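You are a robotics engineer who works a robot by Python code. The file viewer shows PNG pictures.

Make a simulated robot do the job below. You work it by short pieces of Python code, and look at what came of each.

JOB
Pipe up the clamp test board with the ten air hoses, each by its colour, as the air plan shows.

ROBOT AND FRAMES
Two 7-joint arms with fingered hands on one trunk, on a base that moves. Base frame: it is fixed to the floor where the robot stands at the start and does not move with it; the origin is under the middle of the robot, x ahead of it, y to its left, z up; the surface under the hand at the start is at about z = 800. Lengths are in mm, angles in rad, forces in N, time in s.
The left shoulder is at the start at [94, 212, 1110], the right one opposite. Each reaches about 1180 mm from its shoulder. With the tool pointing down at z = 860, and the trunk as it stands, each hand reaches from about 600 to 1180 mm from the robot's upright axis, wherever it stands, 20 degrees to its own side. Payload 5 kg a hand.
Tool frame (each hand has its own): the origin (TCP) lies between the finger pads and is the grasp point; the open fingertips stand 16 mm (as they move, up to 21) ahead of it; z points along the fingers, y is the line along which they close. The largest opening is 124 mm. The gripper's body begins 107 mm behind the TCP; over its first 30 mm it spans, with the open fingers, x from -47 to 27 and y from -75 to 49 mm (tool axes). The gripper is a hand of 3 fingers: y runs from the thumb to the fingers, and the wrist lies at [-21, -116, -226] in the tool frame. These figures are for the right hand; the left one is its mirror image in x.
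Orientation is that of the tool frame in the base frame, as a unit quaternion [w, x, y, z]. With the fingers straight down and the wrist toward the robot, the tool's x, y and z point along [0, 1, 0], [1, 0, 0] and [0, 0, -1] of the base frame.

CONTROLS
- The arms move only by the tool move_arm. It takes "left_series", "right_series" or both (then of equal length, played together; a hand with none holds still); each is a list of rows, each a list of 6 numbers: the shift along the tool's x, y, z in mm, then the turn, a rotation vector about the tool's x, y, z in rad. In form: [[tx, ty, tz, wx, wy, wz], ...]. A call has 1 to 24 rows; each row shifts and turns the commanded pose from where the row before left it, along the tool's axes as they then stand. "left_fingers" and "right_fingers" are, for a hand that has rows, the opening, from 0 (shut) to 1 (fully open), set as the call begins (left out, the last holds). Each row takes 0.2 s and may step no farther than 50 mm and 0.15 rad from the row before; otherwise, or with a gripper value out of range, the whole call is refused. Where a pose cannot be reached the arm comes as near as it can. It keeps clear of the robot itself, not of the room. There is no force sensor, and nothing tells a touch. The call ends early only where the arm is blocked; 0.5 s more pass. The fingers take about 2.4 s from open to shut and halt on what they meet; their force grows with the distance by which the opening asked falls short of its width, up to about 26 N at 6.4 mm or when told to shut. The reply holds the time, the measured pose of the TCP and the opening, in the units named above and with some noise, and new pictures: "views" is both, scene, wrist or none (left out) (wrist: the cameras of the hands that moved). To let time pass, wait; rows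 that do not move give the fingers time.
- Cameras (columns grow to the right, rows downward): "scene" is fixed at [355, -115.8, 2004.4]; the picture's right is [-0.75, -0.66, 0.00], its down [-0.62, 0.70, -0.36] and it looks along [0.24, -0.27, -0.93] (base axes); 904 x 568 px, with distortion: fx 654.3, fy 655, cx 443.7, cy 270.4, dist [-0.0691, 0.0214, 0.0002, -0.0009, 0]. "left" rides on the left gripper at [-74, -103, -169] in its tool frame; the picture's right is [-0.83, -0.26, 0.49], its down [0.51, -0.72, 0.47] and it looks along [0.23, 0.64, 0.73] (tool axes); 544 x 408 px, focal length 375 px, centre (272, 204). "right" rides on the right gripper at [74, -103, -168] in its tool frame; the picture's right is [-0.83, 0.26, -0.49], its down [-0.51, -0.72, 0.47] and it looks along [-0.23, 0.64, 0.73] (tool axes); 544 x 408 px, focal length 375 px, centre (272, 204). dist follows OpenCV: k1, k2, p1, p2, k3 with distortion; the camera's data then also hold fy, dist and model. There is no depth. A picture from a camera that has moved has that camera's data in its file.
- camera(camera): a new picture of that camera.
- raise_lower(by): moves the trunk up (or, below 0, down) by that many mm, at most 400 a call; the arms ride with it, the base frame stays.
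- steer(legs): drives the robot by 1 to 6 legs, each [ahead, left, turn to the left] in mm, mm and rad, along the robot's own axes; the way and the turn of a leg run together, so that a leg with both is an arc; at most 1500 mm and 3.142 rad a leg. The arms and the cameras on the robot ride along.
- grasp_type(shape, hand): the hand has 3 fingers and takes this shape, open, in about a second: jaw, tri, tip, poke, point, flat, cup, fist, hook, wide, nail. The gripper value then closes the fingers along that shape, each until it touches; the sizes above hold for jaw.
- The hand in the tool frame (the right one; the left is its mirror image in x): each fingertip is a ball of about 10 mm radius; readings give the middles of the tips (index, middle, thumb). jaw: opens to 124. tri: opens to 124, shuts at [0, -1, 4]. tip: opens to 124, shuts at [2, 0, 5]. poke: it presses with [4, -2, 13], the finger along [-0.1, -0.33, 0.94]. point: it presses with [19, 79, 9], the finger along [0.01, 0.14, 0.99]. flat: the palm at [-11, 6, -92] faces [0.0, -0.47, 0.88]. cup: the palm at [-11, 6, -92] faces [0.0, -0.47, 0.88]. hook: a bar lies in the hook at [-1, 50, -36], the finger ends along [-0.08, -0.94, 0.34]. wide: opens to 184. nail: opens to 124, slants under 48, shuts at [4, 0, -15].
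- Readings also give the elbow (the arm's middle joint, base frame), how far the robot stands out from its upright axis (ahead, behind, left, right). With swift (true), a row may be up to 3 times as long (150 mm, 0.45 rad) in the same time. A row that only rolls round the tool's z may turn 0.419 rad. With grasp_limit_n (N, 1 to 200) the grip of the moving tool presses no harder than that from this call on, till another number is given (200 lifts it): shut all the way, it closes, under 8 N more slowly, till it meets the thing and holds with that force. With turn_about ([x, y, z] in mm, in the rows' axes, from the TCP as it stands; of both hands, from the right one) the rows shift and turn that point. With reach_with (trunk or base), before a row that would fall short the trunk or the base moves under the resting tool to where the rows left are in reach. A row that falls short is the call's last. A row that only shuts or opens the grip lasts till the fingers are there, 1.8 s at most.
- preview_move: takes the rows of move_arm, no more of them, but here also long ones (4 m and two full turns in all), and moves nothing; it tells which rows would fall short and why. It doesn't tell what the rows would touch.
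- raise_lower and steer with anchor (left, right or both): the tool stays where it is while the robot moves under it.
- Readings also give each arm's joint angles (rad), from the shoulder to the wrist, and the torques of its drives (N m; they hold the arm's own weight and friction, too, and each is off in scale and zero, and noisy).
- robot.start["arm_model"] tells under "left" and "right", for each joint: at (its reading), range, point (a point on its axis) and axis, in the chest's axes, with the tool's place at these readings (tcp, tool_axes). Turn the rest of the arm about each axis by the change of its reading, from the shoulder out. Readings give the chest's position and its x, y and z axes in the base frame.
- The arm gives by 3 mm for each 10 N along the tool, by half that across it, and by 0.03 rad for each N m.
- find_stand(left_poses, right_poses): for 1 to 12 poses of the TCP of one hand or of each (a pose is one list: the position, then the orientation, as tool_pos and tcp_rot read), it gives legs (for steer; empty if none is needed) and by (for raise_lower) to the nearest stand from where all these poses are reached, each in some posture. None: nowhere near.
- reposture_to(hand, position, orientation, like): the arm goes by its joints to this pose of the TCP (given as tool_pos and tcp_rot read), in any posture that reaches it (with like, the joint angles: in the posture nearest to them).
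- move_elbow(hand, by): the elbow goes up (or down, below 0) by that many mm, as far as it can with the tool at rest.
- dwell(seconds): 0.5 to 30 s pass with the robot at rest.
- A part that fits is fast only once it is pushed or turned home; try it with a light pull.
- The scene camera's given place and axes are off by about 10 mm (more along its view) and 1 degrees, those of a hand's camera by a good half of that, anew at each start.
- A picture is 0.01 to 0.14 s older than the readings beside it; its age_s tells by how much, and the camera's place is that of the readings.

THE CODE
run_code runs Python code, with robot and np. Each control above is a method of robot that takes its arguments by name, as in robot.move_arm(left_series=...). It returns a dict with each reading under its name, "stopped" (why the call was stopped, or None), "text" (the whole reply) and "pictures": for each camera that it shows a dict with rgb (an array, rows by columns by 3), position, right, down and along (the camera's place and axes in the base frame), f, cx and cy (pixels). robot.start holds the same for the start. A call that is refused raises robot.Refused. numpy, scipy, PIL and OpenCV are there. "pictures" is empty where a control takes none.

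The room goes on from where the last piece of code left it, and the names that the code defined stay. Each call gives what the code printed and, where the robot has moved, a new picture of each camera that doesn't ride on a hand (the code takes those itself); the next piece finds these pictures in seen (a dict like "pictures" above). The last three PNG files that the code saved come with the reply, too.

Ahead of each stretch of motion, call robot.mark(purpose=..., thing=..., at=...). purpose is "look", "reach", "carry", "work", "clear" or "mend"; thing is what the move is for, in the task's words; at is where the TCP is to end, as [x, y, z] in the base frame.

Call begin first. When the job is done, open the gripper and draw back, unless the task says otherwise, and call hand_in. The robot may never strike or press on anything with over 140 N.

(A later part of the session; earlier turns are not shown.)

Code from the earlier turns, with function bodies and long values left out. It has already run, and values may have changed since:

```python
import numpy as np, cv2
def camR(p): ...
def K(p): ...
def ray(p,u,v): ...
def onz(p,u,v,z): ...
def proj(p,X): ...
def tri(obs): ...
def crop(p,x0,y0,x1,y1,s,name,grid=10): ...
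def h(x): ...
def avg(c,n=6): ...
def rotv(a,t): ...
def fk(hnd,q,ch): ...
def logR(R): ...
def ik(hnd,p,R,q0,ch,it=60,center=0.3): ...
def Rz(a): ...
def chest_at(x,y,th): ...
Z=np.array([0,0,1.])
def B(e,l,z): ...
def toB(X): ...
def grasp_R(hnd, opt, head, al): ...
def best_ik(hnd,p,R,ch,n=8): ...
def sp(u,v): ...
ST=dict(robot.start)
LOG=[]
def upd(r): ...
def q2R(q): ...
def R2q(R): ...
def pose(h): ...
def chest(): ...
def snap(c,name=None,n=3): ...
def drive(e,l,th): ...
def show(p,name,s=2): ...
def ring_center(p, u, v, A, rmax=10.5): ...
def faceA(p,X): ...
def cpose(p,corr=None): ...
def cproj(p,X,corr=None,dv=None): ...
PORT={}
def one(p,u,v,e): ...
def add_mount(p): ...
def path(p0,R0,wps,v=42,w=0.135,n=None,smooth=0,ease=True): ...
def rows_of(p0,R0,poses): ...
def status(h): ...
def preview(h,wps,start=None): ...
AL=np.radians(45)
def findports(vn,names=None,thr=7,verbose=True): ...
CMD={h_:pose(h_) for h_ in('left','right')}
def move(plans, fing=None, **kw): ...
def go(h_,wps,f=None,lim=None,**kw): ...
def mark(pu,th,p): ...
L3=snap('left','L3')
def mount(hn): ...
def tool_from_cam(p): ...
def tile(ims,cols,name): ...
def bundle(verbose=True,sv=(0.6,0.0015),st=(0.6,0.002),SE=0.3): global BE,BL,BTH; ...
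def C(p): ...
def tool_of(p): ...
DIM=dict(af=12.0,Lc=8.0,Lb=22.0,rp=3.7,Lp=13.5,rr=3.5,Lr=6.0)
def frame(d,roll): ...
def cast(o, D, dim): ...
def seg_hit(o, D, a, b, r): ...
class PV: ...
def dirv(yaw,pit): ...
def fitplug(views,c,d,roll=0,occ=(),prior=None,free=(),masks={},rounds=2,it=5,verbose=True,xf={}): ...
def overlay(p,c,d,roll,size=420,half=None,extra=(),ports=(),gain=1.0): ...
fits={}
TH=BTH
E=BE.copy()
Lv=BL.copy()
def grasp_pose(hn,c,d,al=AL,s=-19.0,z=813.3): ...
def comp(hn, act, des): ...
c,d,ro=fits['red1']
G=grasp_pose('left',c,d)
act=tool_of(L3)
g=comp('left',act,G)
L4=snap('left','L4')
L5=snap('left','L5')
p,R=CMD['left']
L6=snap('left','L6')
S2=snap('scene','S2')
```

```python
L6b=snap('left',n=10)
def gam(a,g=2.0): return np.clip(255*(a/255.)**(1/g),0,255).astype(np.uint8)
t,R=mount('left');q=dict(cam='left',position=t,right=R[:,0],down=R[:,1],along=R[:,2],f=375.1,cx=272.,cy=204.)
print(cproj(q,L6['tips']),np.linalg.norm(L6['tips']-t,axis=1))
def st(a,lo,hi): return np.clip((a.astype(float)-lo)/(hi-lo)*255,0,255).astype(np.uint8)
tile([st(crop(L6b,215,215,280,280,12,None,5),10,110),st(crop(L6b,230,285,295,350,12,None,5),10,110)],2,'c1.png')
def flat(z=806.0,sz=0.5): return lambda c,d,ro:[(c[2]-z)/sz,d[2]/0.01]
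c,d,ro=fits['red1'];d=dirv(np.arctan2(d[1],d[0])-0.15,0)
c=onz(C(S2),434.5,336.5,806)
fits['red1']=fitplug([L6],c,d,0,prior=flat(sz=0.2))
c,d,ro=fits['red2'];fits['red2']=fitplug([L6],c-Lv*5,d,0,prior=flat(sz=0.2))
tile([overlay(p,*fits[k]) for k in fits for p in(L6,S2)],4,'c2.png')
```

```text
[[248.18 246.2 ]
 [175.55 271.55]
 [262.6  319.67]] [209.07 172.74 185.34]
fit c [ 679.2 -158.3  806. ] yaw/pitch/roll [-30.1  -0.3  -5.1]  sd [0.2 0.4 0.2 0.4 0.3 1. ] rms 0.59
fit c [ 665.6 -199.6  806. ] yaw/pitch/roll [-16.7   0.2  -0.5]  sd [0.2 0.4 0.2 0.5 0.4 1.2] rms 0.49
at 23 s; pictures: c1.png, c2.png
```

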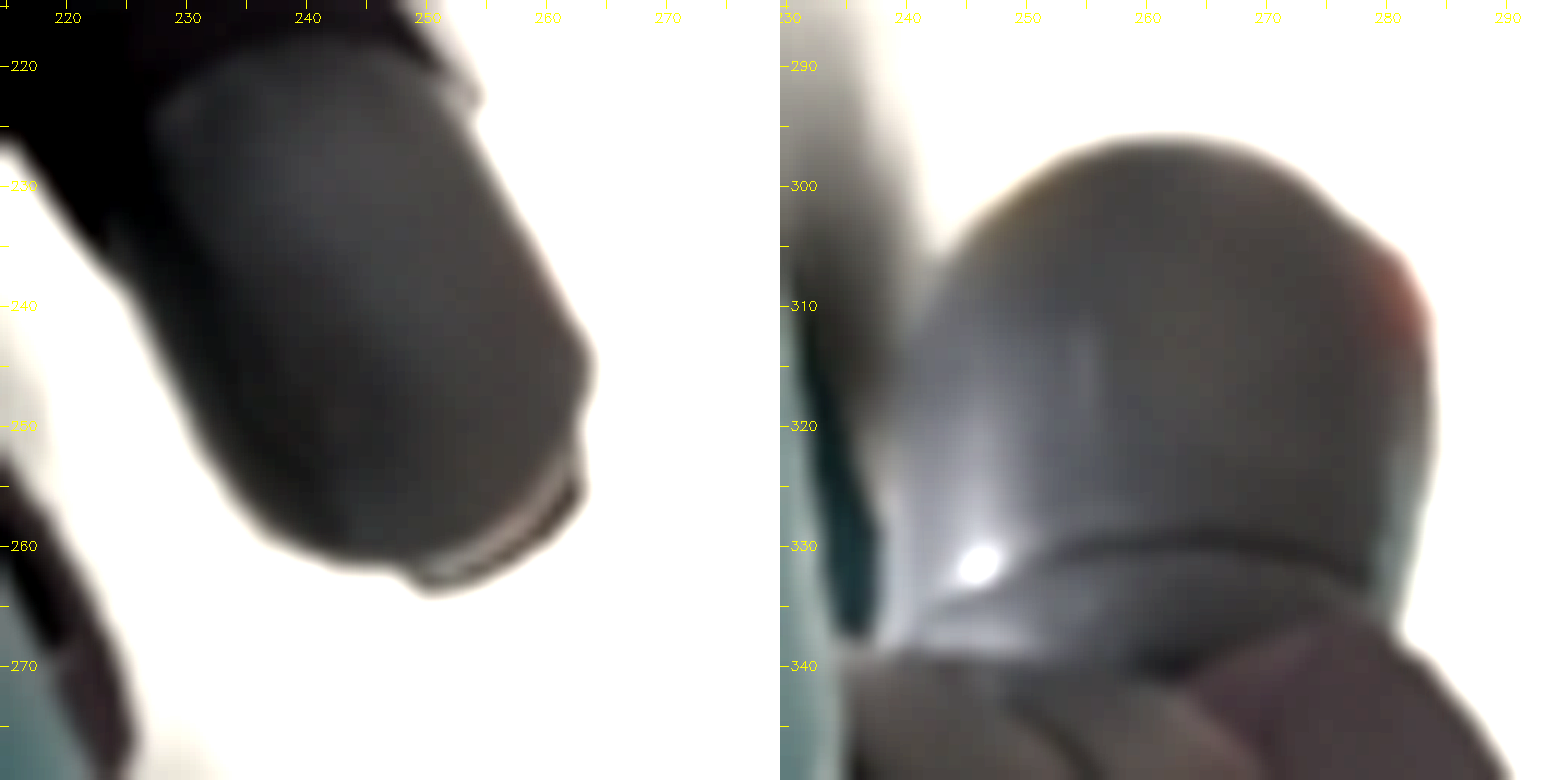

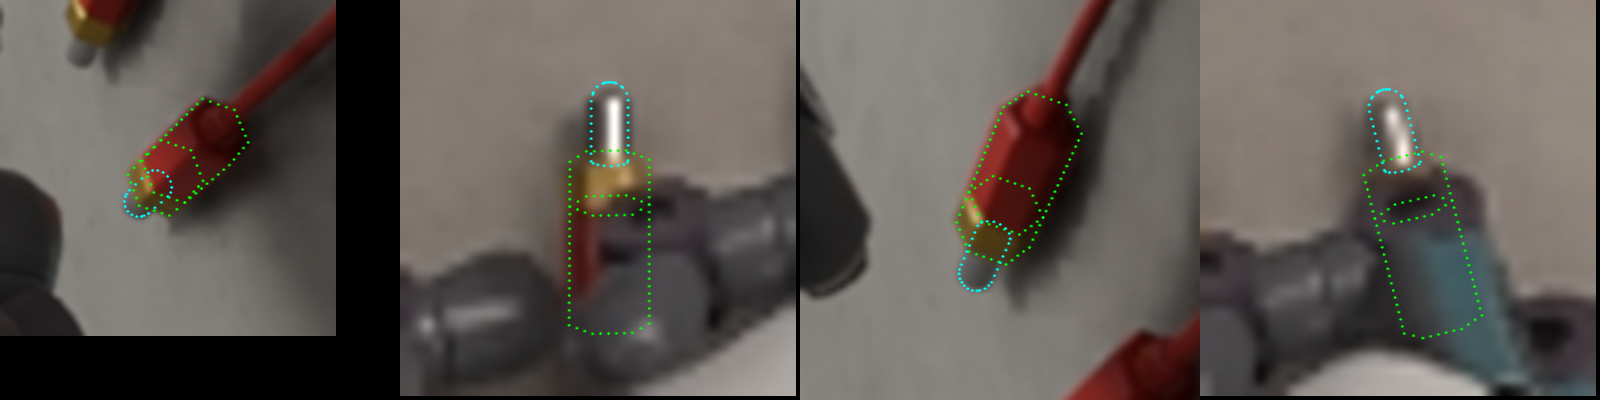

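```python
MID={'left':np.array([-4.0,-0.5,-15.8]),'right':np.array([4.0,-0.5,-15.8])}
def grasp_pose(hn,c,d,al,s=-22.0,zc=810.6,opt='A',roll=0.0):
    hd=np.arctan2(d[1],d[0]);dh=dirv(hd,0);R=rotv(dh,roll)@grasp_R(hn,opt,hd,al)
    m=c+dh*s;m[2]=zc;return m-R@MID[hn],R
c,d,ro=fits['red1'];AL=np.radians(30);G=grasp_pose('left',c,d,AL,zc=810.0);act=tool_of(L6);g=comp('left',act,G)
print(toB(G[0]),toB(g[0]))
mark('reach','red hose plug',G[0])
go('left',[(g[0]+Z*22,g[1]),(g[0]+Z*8,g[1]),g],v=16)
L7=snap('left','L7');add_mount(L7)
move({'left':[CMD['left']]},{'left':0},grasp_limit_n=7)
L8=snap('left','L8');add_mount(L8)
tile([gam(crop(q_,205,200,345,360,5,None),1.5) for q_ in(L7,L8)],2,'c1.png')
```

```text
[ 669.72 -153.44  798.32] [ 669.   -154.1   798.44]
left t 24.5 B [ 669.7 -152.8  799.5] open 25.2 tips [-4.9, 20.9, -15.8] [-2.9, -23.4, -17.1] q [1.929, 0.892, -1.463, 1.85, 1.922, -0.871, -1.534] elb [ 363.  334. 1030.]
   err [0.7 1.3 1.1] [-3. -4. -5.]
left t 25.2 B [ 668.8 -154.3  800.1] open 17.5 tips [-5.4, 18.0, -14.9] [-3.5, -18.4, -16.7] q [1.929, 0.89, -1.464, 1.85, 1.92, -0.871, -1.531] elb [ 364.  336. 1031.]
   err [-0.2 -0.2  1.7] [-4. -4. -4.]
at 25 s; pictures: scene, c1.png
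```

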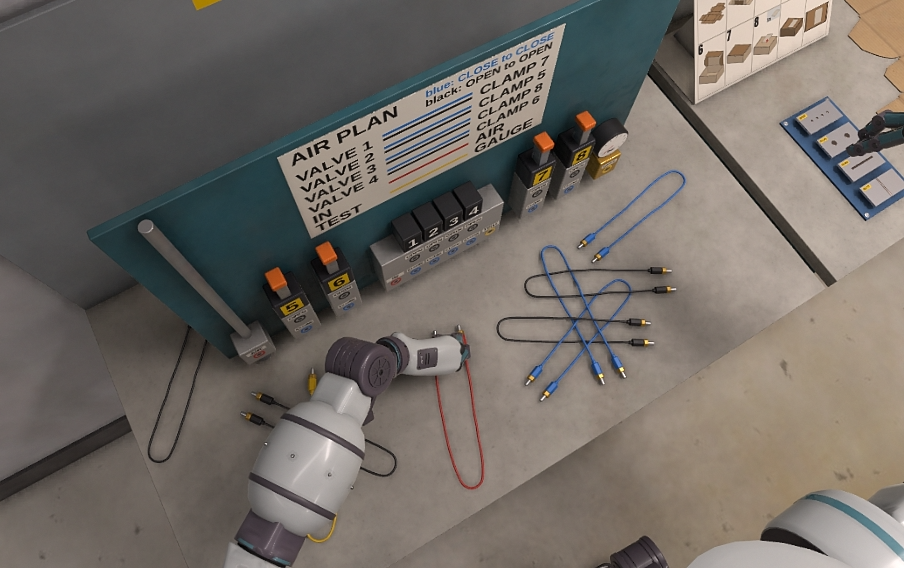

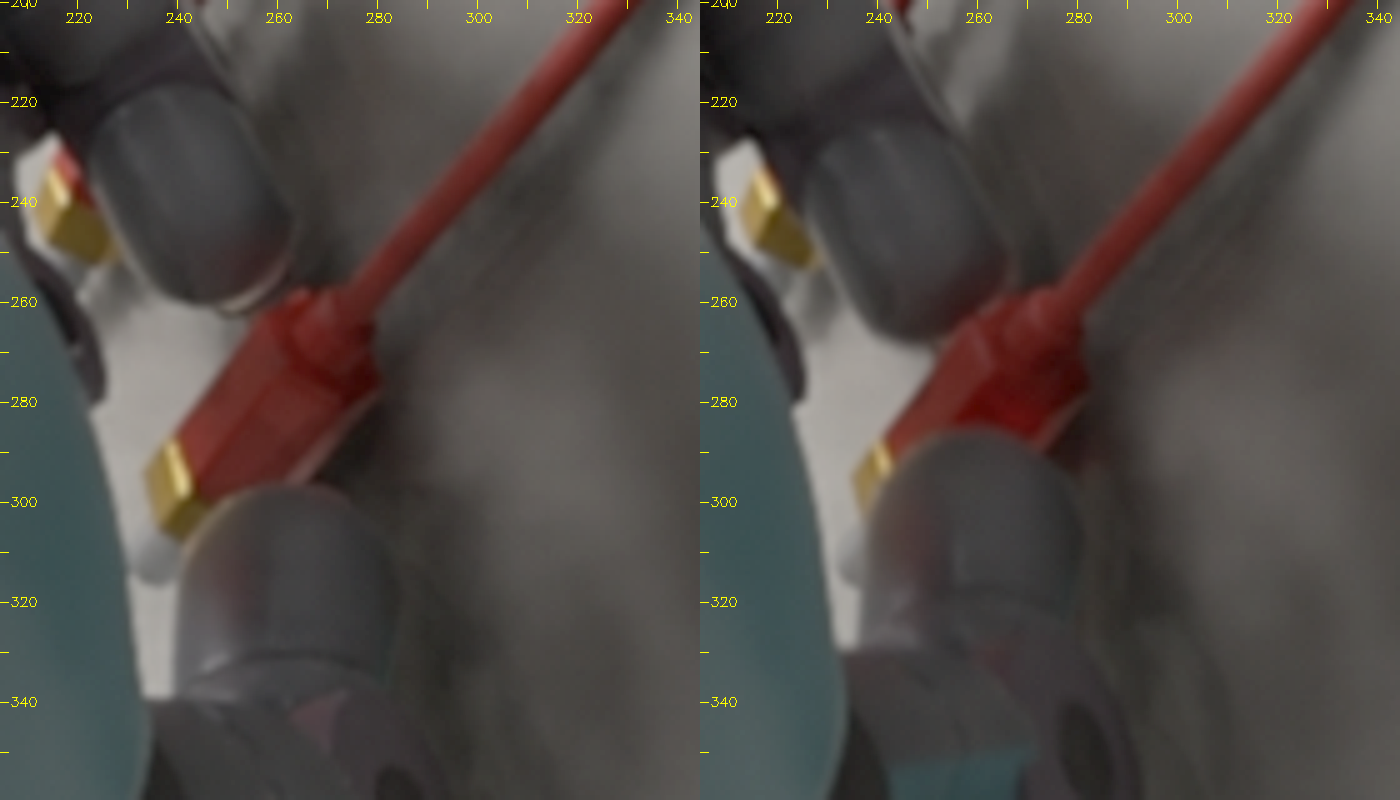

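```python
p,R=CMD['left'];mark('carry','red hose plug',PORT['IN']-E*15)
move({'left':[(p,R),(p,R),(p+Z*5,R),(p+Z*13,R),(p+Z*21,R),(p+Z*30,R)]})
L9=snap('left','L9');add_mount(L9)
tile([gam(crop(q_,205,200,345,360,5,None),1.5) for q_ in(L8,L9)],2,'c1.png')
```

```text
left t 27.2 B [ 669.  -153.2  827.7] open 6.9 tips [-5.9, 11.9, -14.7] [-3.3, -13.2, -17.1] q [1.962, 0.894, -1.454, 1.861, 1.93, -0.901, -1.499] elb [ 361.  335. 1045.]
   err [ 0.   0.9 -0.7] [ 2. -2. -2.]
at 27 s; pictures: scene, c1.png
```

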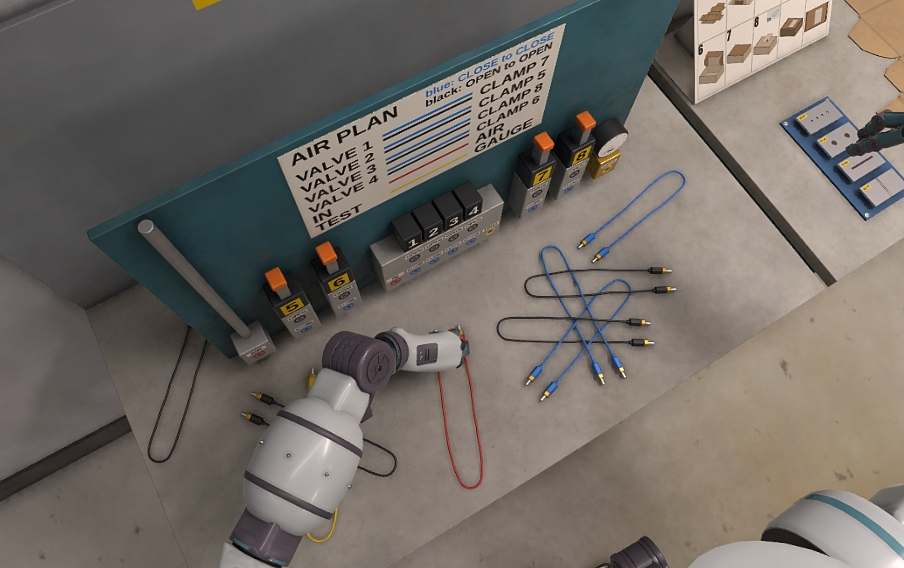

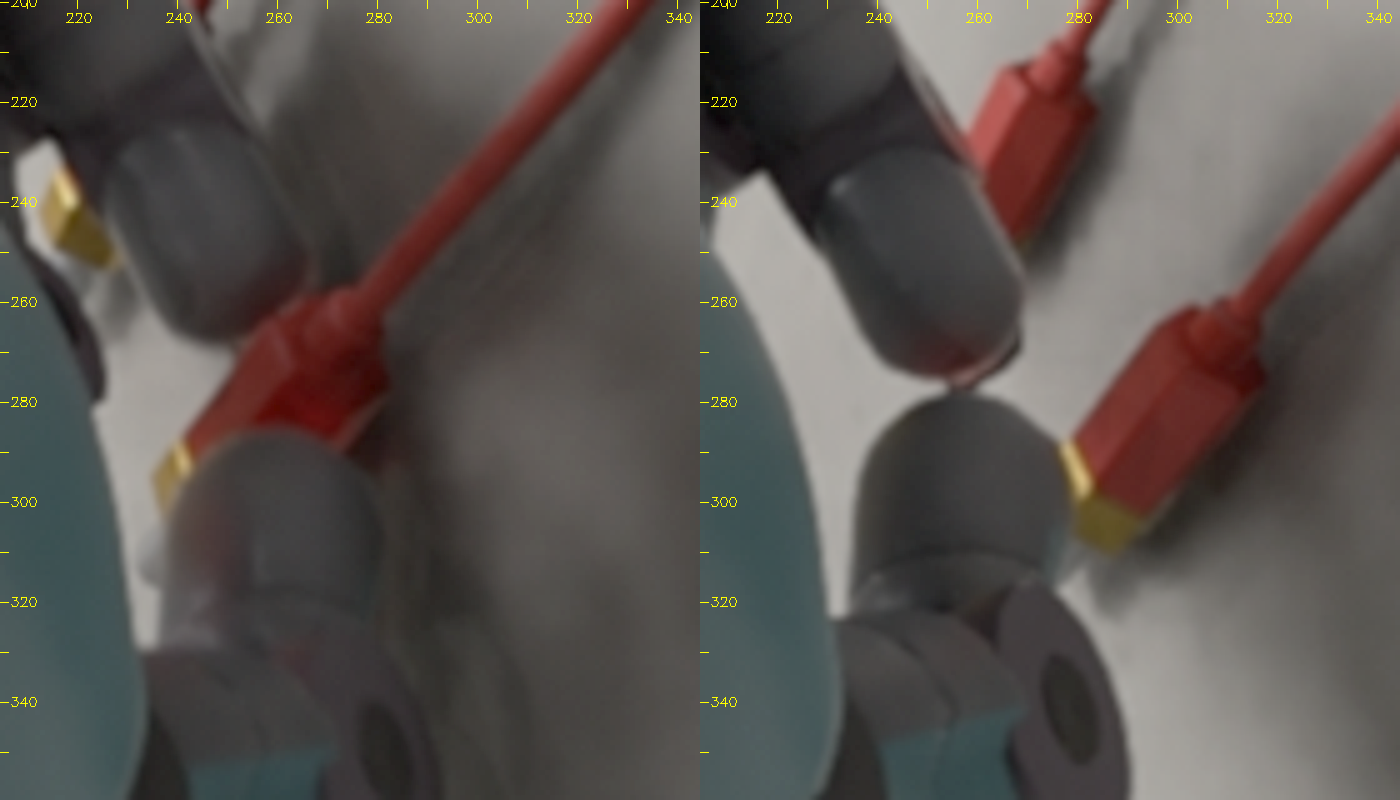

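```python
def finger_occ(p,hn=None):
    tp,tR=tool_of(p);T=p['tips'];s=np.sin(np.radians(60));c_=np.cos(np.radians(60))
    o=[(T[0],T[0]+30*np.array([0,s,-c_]),10.5),(T[2],T[2]+30*np.array([0,-s,-c_]),12.8)]
    return [(tp+tR@a,tp+tR@b,r) for a,b,r in o]
def teal_mask(p):
    a=cv2.GaussianBlur(p['rgb'].astype(np.float32),(0,0),1);m=(a[...,1]>a[...,0]*1.25+2)&(a[...,2]<a[...,1]*1.25)
    return cv2.dilate(cv2.morphologyEx(m.astype(np.uint8),cv2.MORPH_OPEN,np.ones((5,5))),np.ones((7,7)))>0
c,d,ro=fits['red1'];ims=[]
for p in (L7,L8,L9):
    f=fitplug([p],c,d,ro,occ=finger_occ(p),prior=flat(sz=1.0),masks={'left':teal_mask(p)});tp,tR=tool_of(p)
    F=frame(f[1],0);X=tp+p['tips']@tR.T
    print('tool z',tp[2].round(1),'index',(F.T@(X[0]-f[0])).round(1),'thumb',(F.T@(X[2]-f[0])).round(1),'(left, up, along)')
    ims.append(overlay(p,*f,size=560,extra=[X[0],X[2]],gain=1.5))
fits['red1']=f
tile(ims,3,'c1.png')
for l in LOG[-4:]: print(l['time'],l['left_joint torques'],l['left_fingertips'])
```

```text
fit c [ 677.4 -158.8  805.9] yaw/pitch/roll [-27.7   0.2  -2.3]  sd [0.2 0.8 0.4 0.7 0.4 1.8] rms 0.51
tool z 799.3 index [-19.    4.8 -23.1] thumb [ 25.2   6.8 -20. ] (left, up, along)
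fit c [ 680.5 -160.6  805.9] yaw/pitch/roll [-29.7   0.4   3.2]  sd [0.3 1.1 0.6 0.8 0.5 3.2] rms 0.49
tool z 800.8 index [-17.3   5.2 -25.3] thumb [ 19.1   7.6 -24.2] (left, up, along)
fit c [ 682.  -165.6  805.5] yaw/pitch/roll [-31.    0.1  -6.1]  sd [0.4 1.  0.7 1.3 0.6 2.8] rms 0.36
tool z 828.3 index [ -7.6  32.6 -29.2] thumb [ 17.5  36.  -28.6] (left, up, along)
23.0 [30.97, 6.52, 19.75, 1.79, 0.51, 1.34, -0.17] [[-5.1, 20.7, -14.6], [13.2, -3.7, -57.3], [-2.9, -23.4, -17.1]]
24.5 [32.07, 5.91, 15.23, 2.0, 0.35, 0.31, -0.05] [[-4.9, 20.9, -15.8], [13.2, -3.7, -57.3], [-2.9, -23.4, -17.1]]
25.2 [31.5, 7.23, 17.49, 0.47, -0.32, -0.3, -0.22] [[-5.4, 18.0, -14.9], [13.2, -3.7, -57.3], [-3.5, -18.4, -16.7]]
27.2 [34.6, 6.34, 20.04, 3.38, 0.86, 0.77, -0.24] [[-5.9, 11.9, -14.7], [12.7, -3.9, -66.0], [-3.3, -13.2, -17.1]]
at 27 s; pictures: c1.png
```

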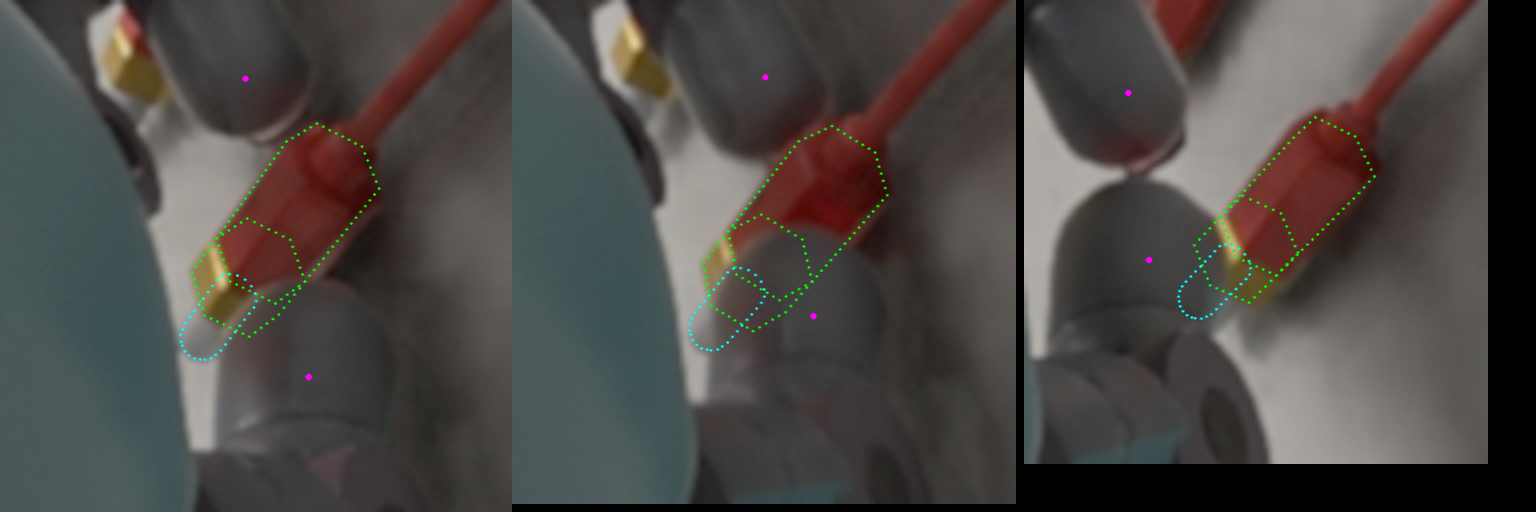

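```python
r=upd(robot.dwell(seconds=0.5));status('left');print(ST['left_joint torques'])
L10=snap('left','L10',n=8);add_mount(L10)
c,d,ro=fits['red1']
tile([st(crop(L10,215,235,300,330,10,None,5),10,110),gam(crop(L10,230,180,350,330,6,None),1.4)],2,'c1.png')
print(toB(tool_of(L10)[0]),toB(tool_of(L9)[0]))
```

```text
left t 27.8 B [ 669.4 -153.2  827.6] open 0.0 tips [-6.6, 8.4, -14.6] [-3.0, -9.0, -15.5] q [1.962, 0.894, -1.454, 1.862, 1.93, -0.897, -1.501] elb [ 362.  335. 1046.]
[36.05, 6.8, 20.39, 2.81, 0.96, 0.7, -0.21]
[ 669.88 -152.93  828.18] [ 669.7  -152.97  828.25]
at 28 s; pictures: scene, c1.png
```

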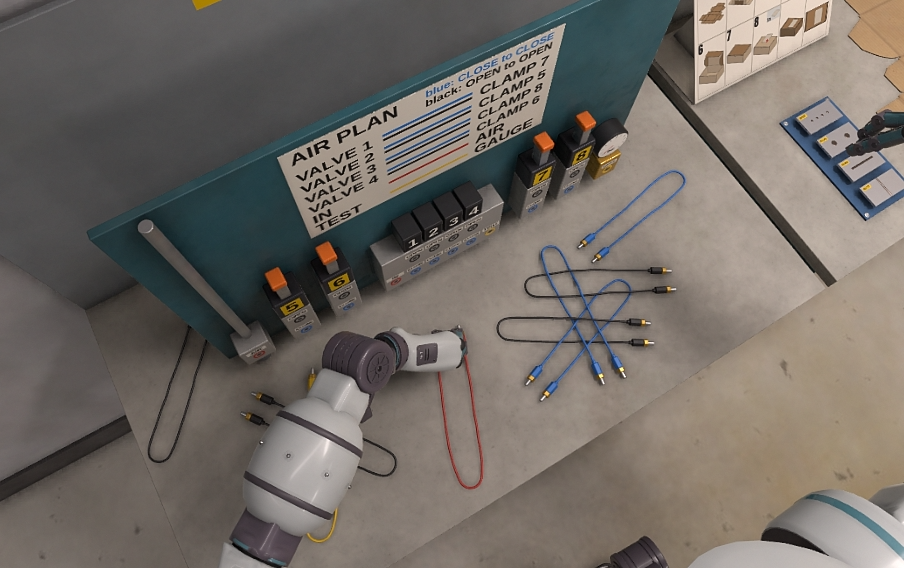

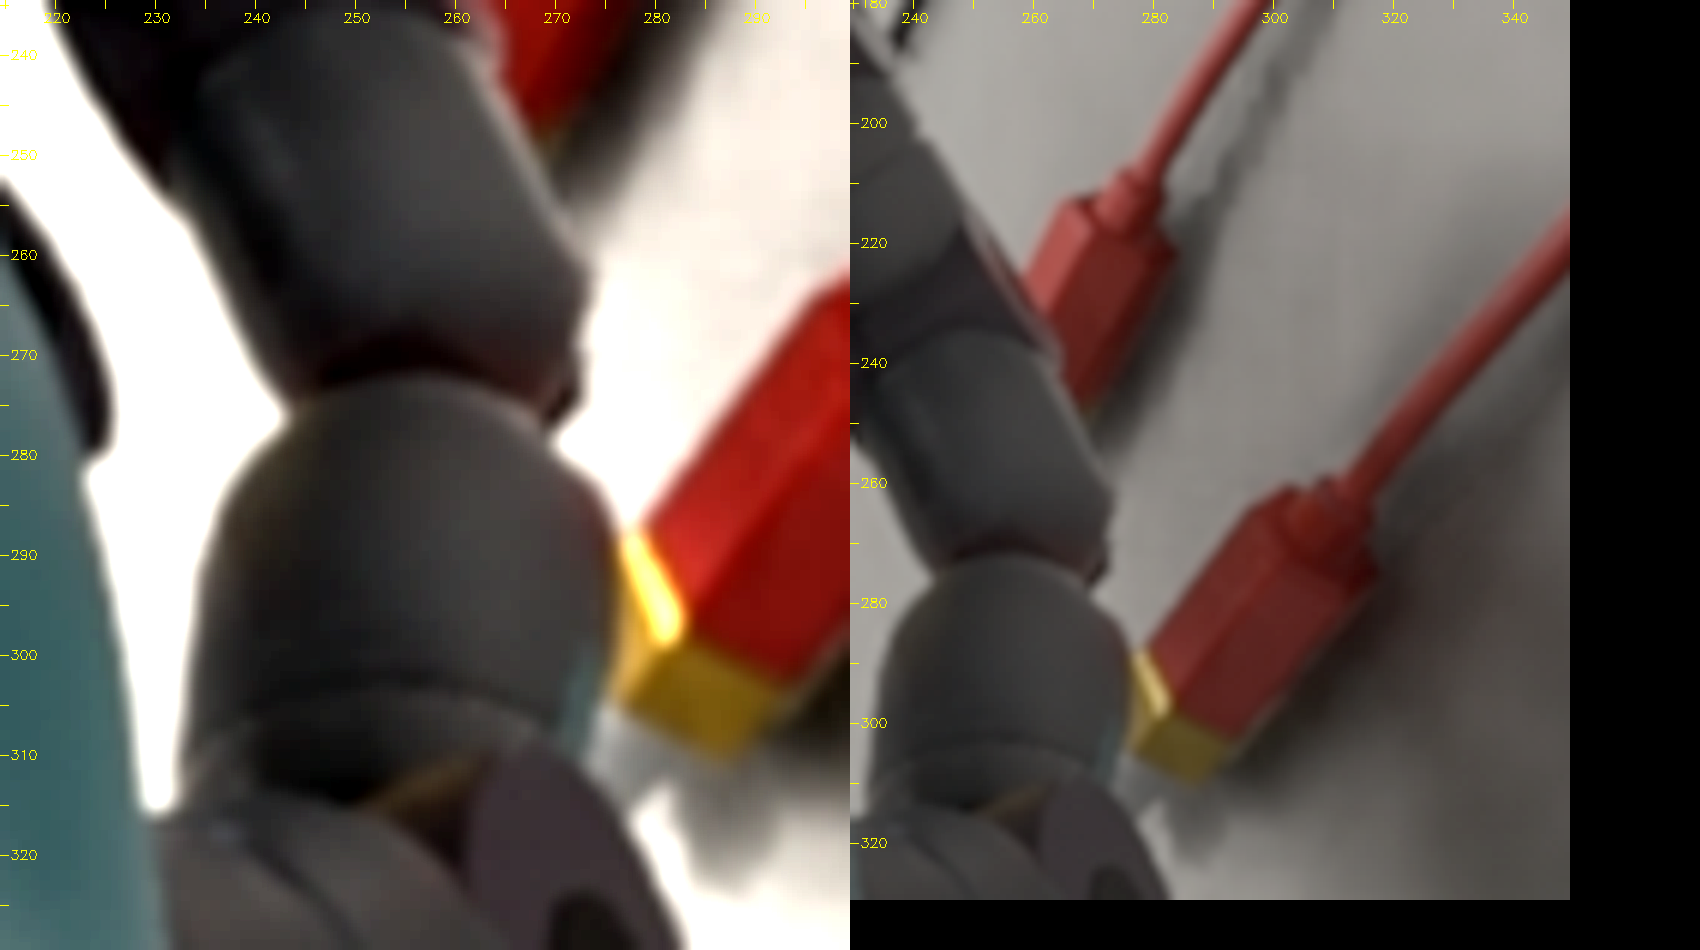

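```python
c0=B(679,-158.5,806);d0=dirv(TH-np.radians(29.5),0)
f=fitplug([L10],c0,d0,0,occ=finger_occ(L10),prior=flat(sz=0.1),rounds=3)
f2=fitplug([L10],c0,d0,0,occ=[(a,b,r+1.5) for a,b,r in finger_occ(L10)],prior=flat(sz=0.1),rounds=3)
pv=PV(L10,c0,d0,finger_occ(L10));im=pv.im.copy();im[~pv.m]*=0.3
tile([overlay(L10,*f,size=560,gain=1.5),overlay(L10,*f2,size=560,gain=1.5),cv2.resize(gam(im,1.5),None,fx=6,fy=6)],3,'c1.png')
```

```text
fit c [ 681.7 -162.8  806. ] yaw/pitch/roll [-24.9   0.   -2.4]  sd [0.3 0.5 0.1 1.1 0.5 2.6] rms 0.39
fit c [ 681.7 -162.9  806. ] yaw/pitch/roll [-25.1   0.1  -2.6]  sd [0.4 0.5 0.1 1.2 0.6 2.7] rms 0.38
at 28 s; pictures: c1.png
```

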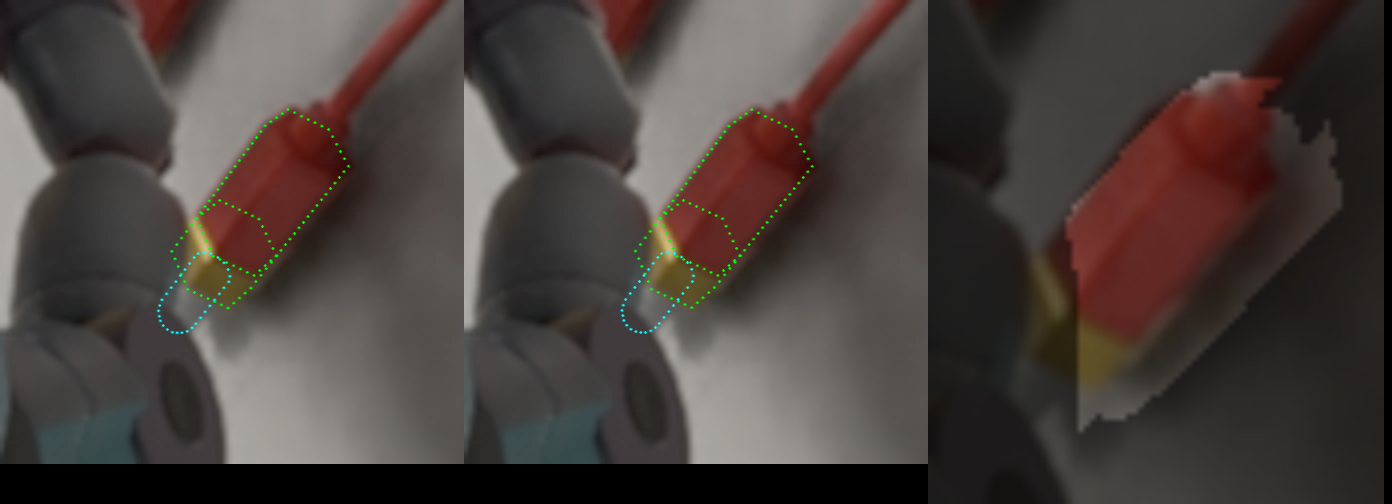

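```python
fits['red1']=f;c,d,ro=f
G=grasp_pose('left',c,d,AL,s=-21,zc=809.7);act=tool_of(L10);g=comp('left',act,G)
mark('mend','red hose plug',G[0]);p,R=CMD['left']
pl=path(p,R,[(g[0]+Z*24,g[1])],n=3)+path(g[0]+Z*24,g[1],[g],n=3)
move({'left':pl},{'left':0.19},grasp_limit_n=12)
L11=snap('left','L11');add_mount(L11);print(ST['left_joint torques'])
move({'left':[CMD['left']]},{'left':0},grasp_limit_n=10);print(ST['left_joint torques'])
L12=snap('left','L12');add_mount(L12)
r=upd(robot.dwell(seconds=0.7));status('left');print(ST['left_joint torques'])
L13=snap('left','L13');add_mount(L13)
tile([gam(crop(q_,215,210,320,340,5,None),1.5) for q_ in(L11,L12,L13)],3,'c1.png')
```

```text
left t 29.5 B [ 671.8 -159.4  804.3] open 24.2 tips [-5.1, 21.9, -14.6] [-2.8, -22.6, -16.3] q [1.943, 0.89, -1.485, 1.873, 1.855, -0.806, -1.398] elb [ 365.  336. 1037.]
   err [-0.   0.9  6. ] [-14.   2.  -1.]
[26.22, 6.02, 11.02, 0.88, -0.39, -1.39, -0.51]
left t 31.3 B [ 672.7 -159.3  800.6] open 10.9 tips [-7.1, 14.2, -15.6] [-3.4, -15.9, -16.8] q [1.946, 0.887, -1.496, 1.876, 1.834, -0.806, -1.386] elb [ 363.  331. 1037.]
   err [0.9 1.  2.3] [ 1. -2. -1.]
[31.34, 6.51, 16.35, 1.94, 0.19, -0.18, -0.28]
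left t 32.0 B [ 672.4 -159.4  801. ] open 8.9 tips [-5.9, 13.6, -14.6] [-3.3, -15.9, -16.6] q [1.946, 0.887, -1.496, 1.876, 1.834, -0.806, -1.384] elb [ 363.  334. 1037.]
[30.68, 8.12, 16.48, 1.44, -0.11, -0.38, -0.2]
at 32 s; pictures: scene, c1.png
```

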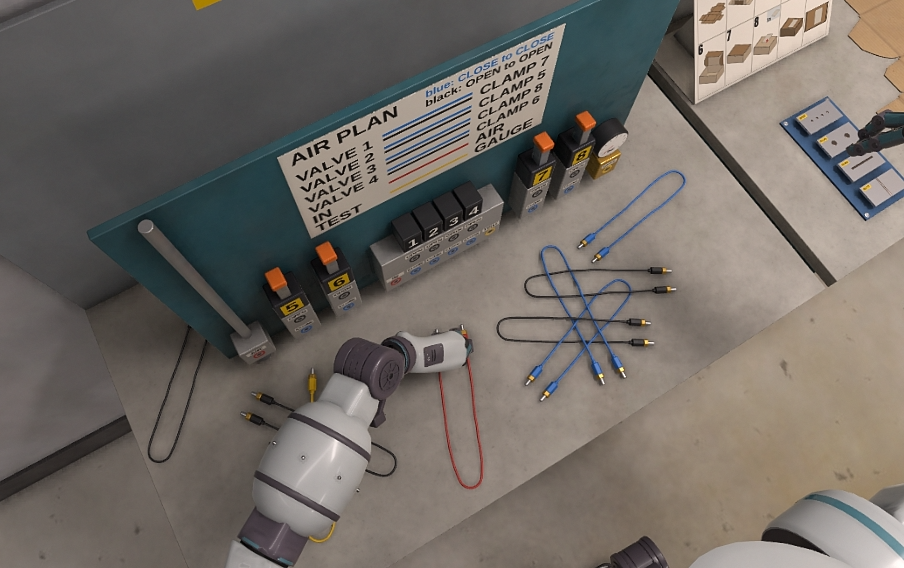

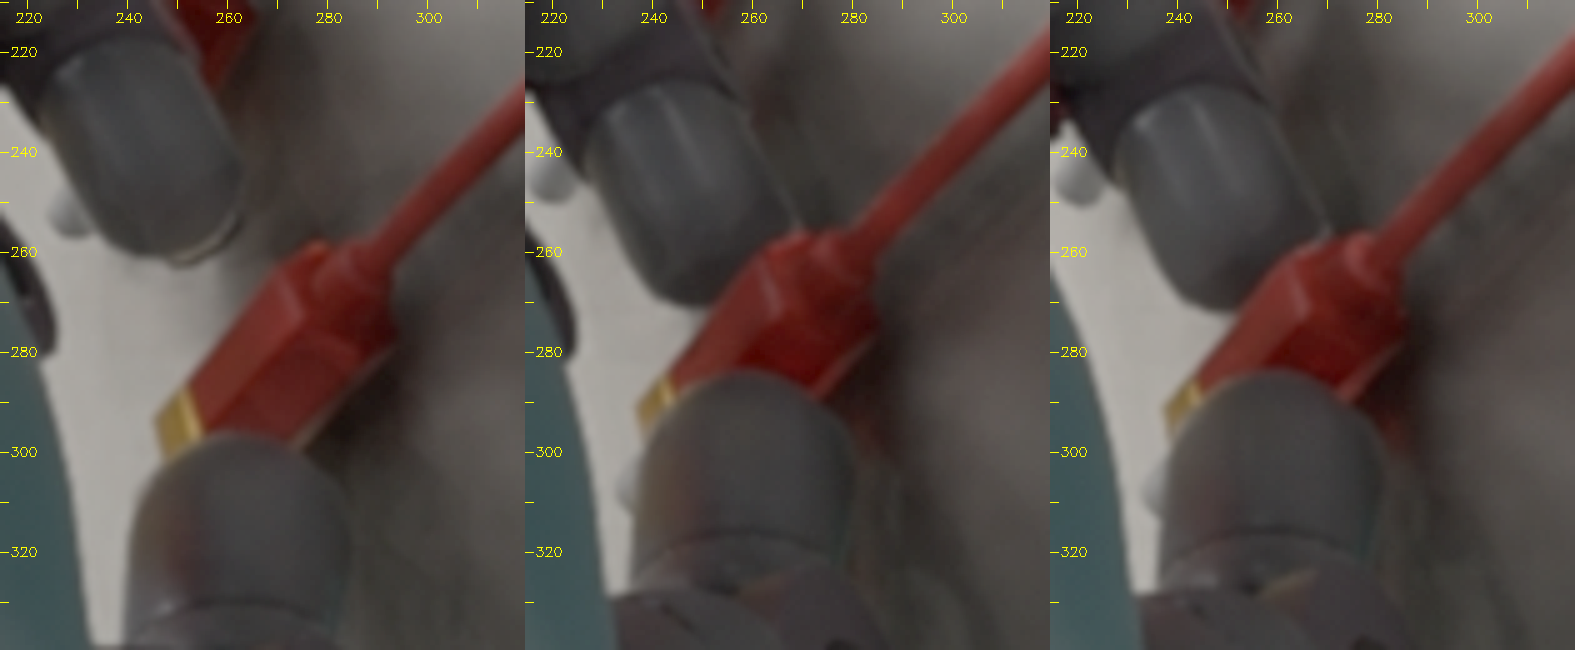

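```python
p,R=CMD['left'];mark('carry','red hose plug',PORT['IN']-E*15)
move({'left':[(p+Z*4,R),(p+Z*9,R),(p+Z*17,R),(p+Z*25,R)]});print(ST['left_joint torques'])
L14=snap('left','L14');add_mount(L14)
tile([gam(crop(q_,215,210,330,340,5,None),1.5) for q_ in(L13,L14)],2,'c1.png')
```

```text
left t 33.3 B [ 673.  -160.   821.3] open 6.9 tips [-5.5, 11.7, -14.9] [-3.3, -15.9, -16.6] q [1.979, 0.892, -1.494, 1.887, 1.85, -0.824, -1.368] elb [ 366.  333. 1048.]
   err [ 1.2  0.4 -2. ] [ 3. -2. -2.]
[36.54, 3.82, 21.14, 2.49, 0.8, 0.9, -0.28]
at 33 s; pictures: scene, c1.png
```

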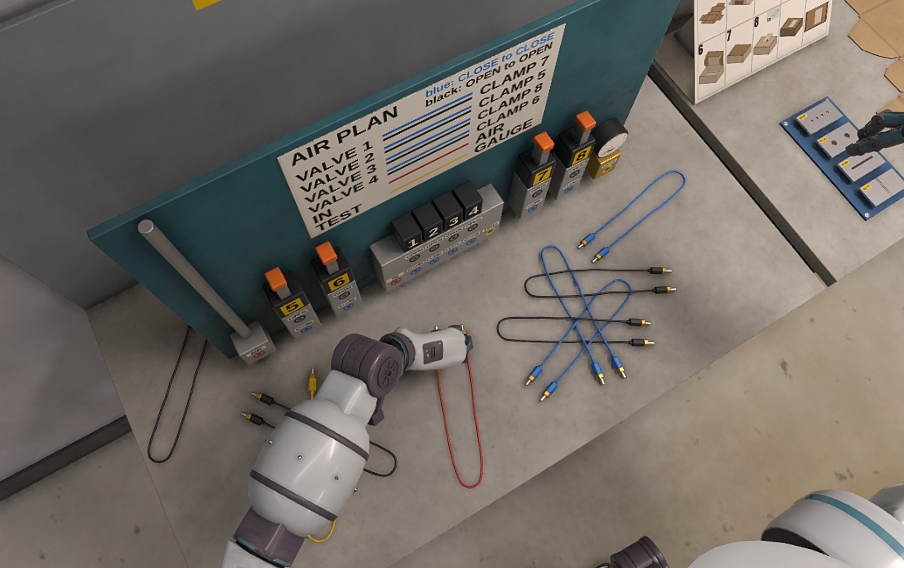

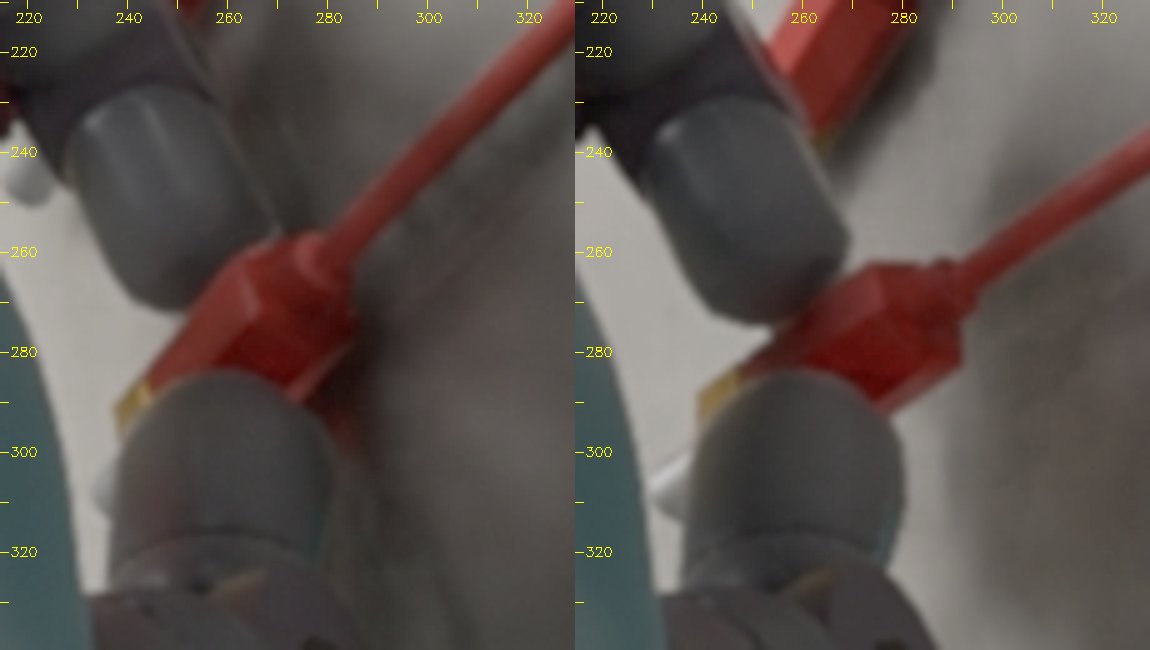

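```python
L15=snap('left','L15',n=6);S3=snap('scene','S3')
def inhand(p,c,d):
    tp,tR=tool_of(p);F=frame(d,0);X=tp+p['tips']@tR.T
    print('  tool: c',(tR.T@(c-tp)).round(1),'d',(tR.T@d).round(3),'| index',(F.T@(X[0]-c)).round(1),'thumb',(F.T@(X[2]-c)).round(1))
def between(p,sy=0.7):
    tp,tR=tool_of(p);X=tp+p['tips']@tR.T;m=X[0]*0.54+X[2]*0.46;y=tR[:,1]
    def f(c,d,ro):
        q=c+d*((m-c)@d);return [((q-m)@y)/sy]
    return f
tp,tR=tool_of(L15);X=tp+L15['tips']@tR.T;m=(X[0]+X[2])/2;ims=[]
for pit in(5,20):
    d=dirv(TH-np.radians(25),np.radians(pit));c=m-Z*9+d*20
    f=fitplug([L15],c,d,0,occ=finger_occ(L15),prior=between(L15),masks={'left':teal_mask(L15)},rounds=3);inhand(L15,*f[:2])
    ims+=[overlay(L15,*f,size=560,gain=1.5,extra=[X[0],X[2]]),overlay(S3,*f,size=560,gain=1.2)]
tile(ims,4,'c1.png')
```

```text
fit c [ 683.4 -162.   820.6] yaw/pitch/roll [-22.8  -1.5   5.4]  sd [0.7 1.1 1.4 2.2 2.9 3.6] rms 0.47
  tool: c [ 9.3 -1.7  5.8] d [ 0.85 -0.04  0.52] | index [-12.6   9.9 -23.9] thumb [ 15.   12.6 -21.8]
fit c [ 679.9 -161.8  826.6] yaw/pitch/roll [-28.7  13.8  21.1]  sd [0.4 0.7 0.5 1.1 1.3 3.2] rms 0.46
  tool: c [ 9.4 -0.5 -1.1] d [0.96 0.06 0.28] | index [-13.4   8.9 -17.3] thumb [ 14.2  11.6 -17.4]
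at 33 s; pictures: none, as the robot has not moved
```

View /workdir/runs/start0/c1.png

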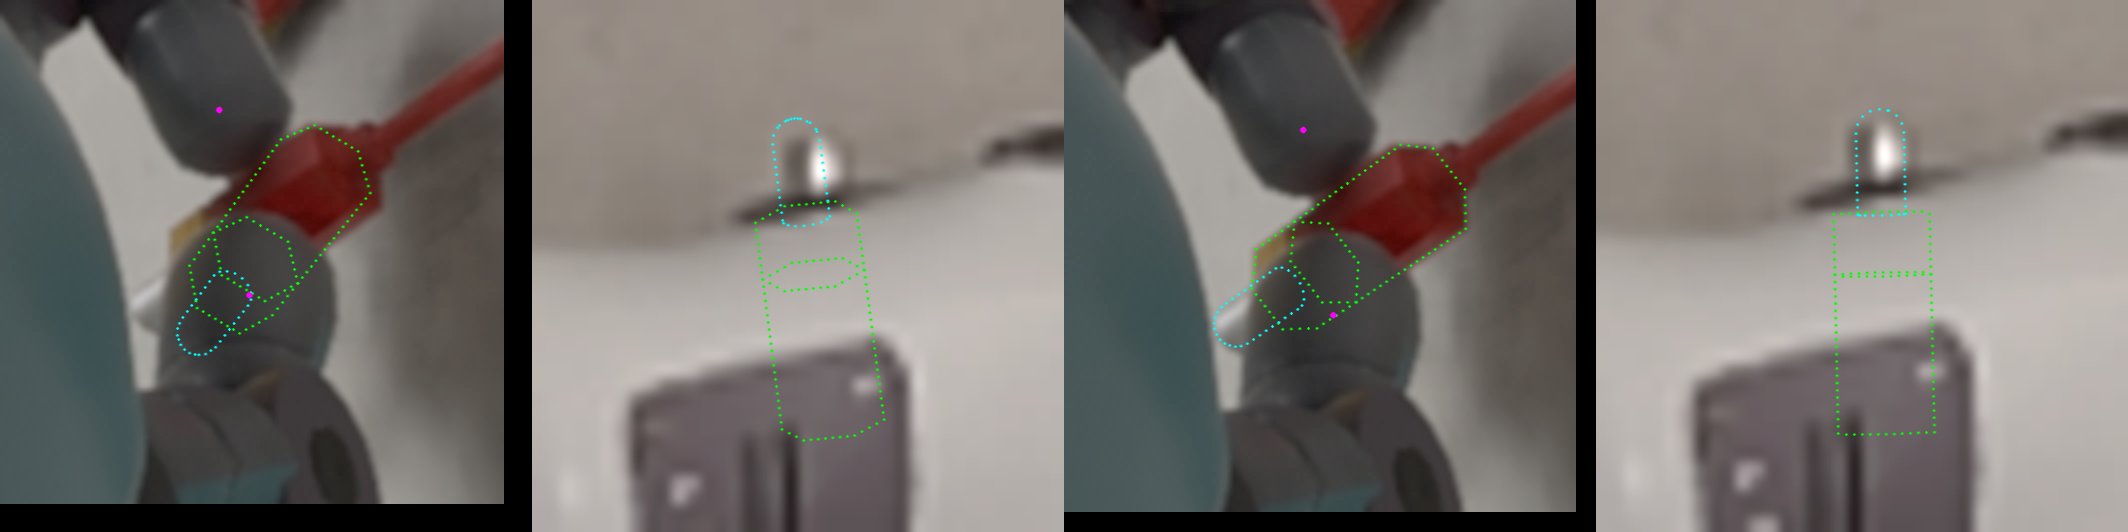

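```python
HF=f
move({'left':[CMD['left']]*3},{'left':0},grasp_limit_n=20)
L16=snap('left','L16',n=4);add_mount(L16)
def carry_fit(f,p_old,p_new):
    a,Ra=tool_of(p_old);b,Rb=tool_of(p_new);M=Rb@Ra.T;return b+M@(f[0]-a),M@f[1],f[2]
f=fitplug([L16],*carry_fit(HF,L15,L16),occ=finger_occ(L16),prior=between(L16),masks={'left':teal_mask(L16)},rounds=2);inhand(L16,*f[:2])
tile([gam(crop(L15,215,210,330,340,5,None),1.5),gam(crop(L16,215,210,330,340,5,None),1.5),overlay(L16,*f,size=560,gain=1.5)],3,'c1.png')
```

```text
left t 34.1 B [ 673.1 -160.1  821.2] open 5.7 tips [-6.4, 12.4, -14.2] [-3.3, -15.9, -16.6] q [1.979, 0.892, -1.494, 1.887, 1.85, -0.824, -1.37] elb [ 366.  333. 1048.]
   err [ 1.2  0.3 -2.1] [ 3. -2. -2.]
fit c [ 680.6 -162.3  826.1] yaw/pitch/roll [-27.3  15.4  19.6]  sd [0.3 0.8 0.6 1.1 1.4 3.5] rms 0.48
  tool: c [ 9.8 -0.4 -0.4] d [0.97 0.04 0.25] | index [-13.6   9.1 -18.6] thumb [ 14.7  12.6 -17.3]
at 34 s; pictures: scene, c1.png
```

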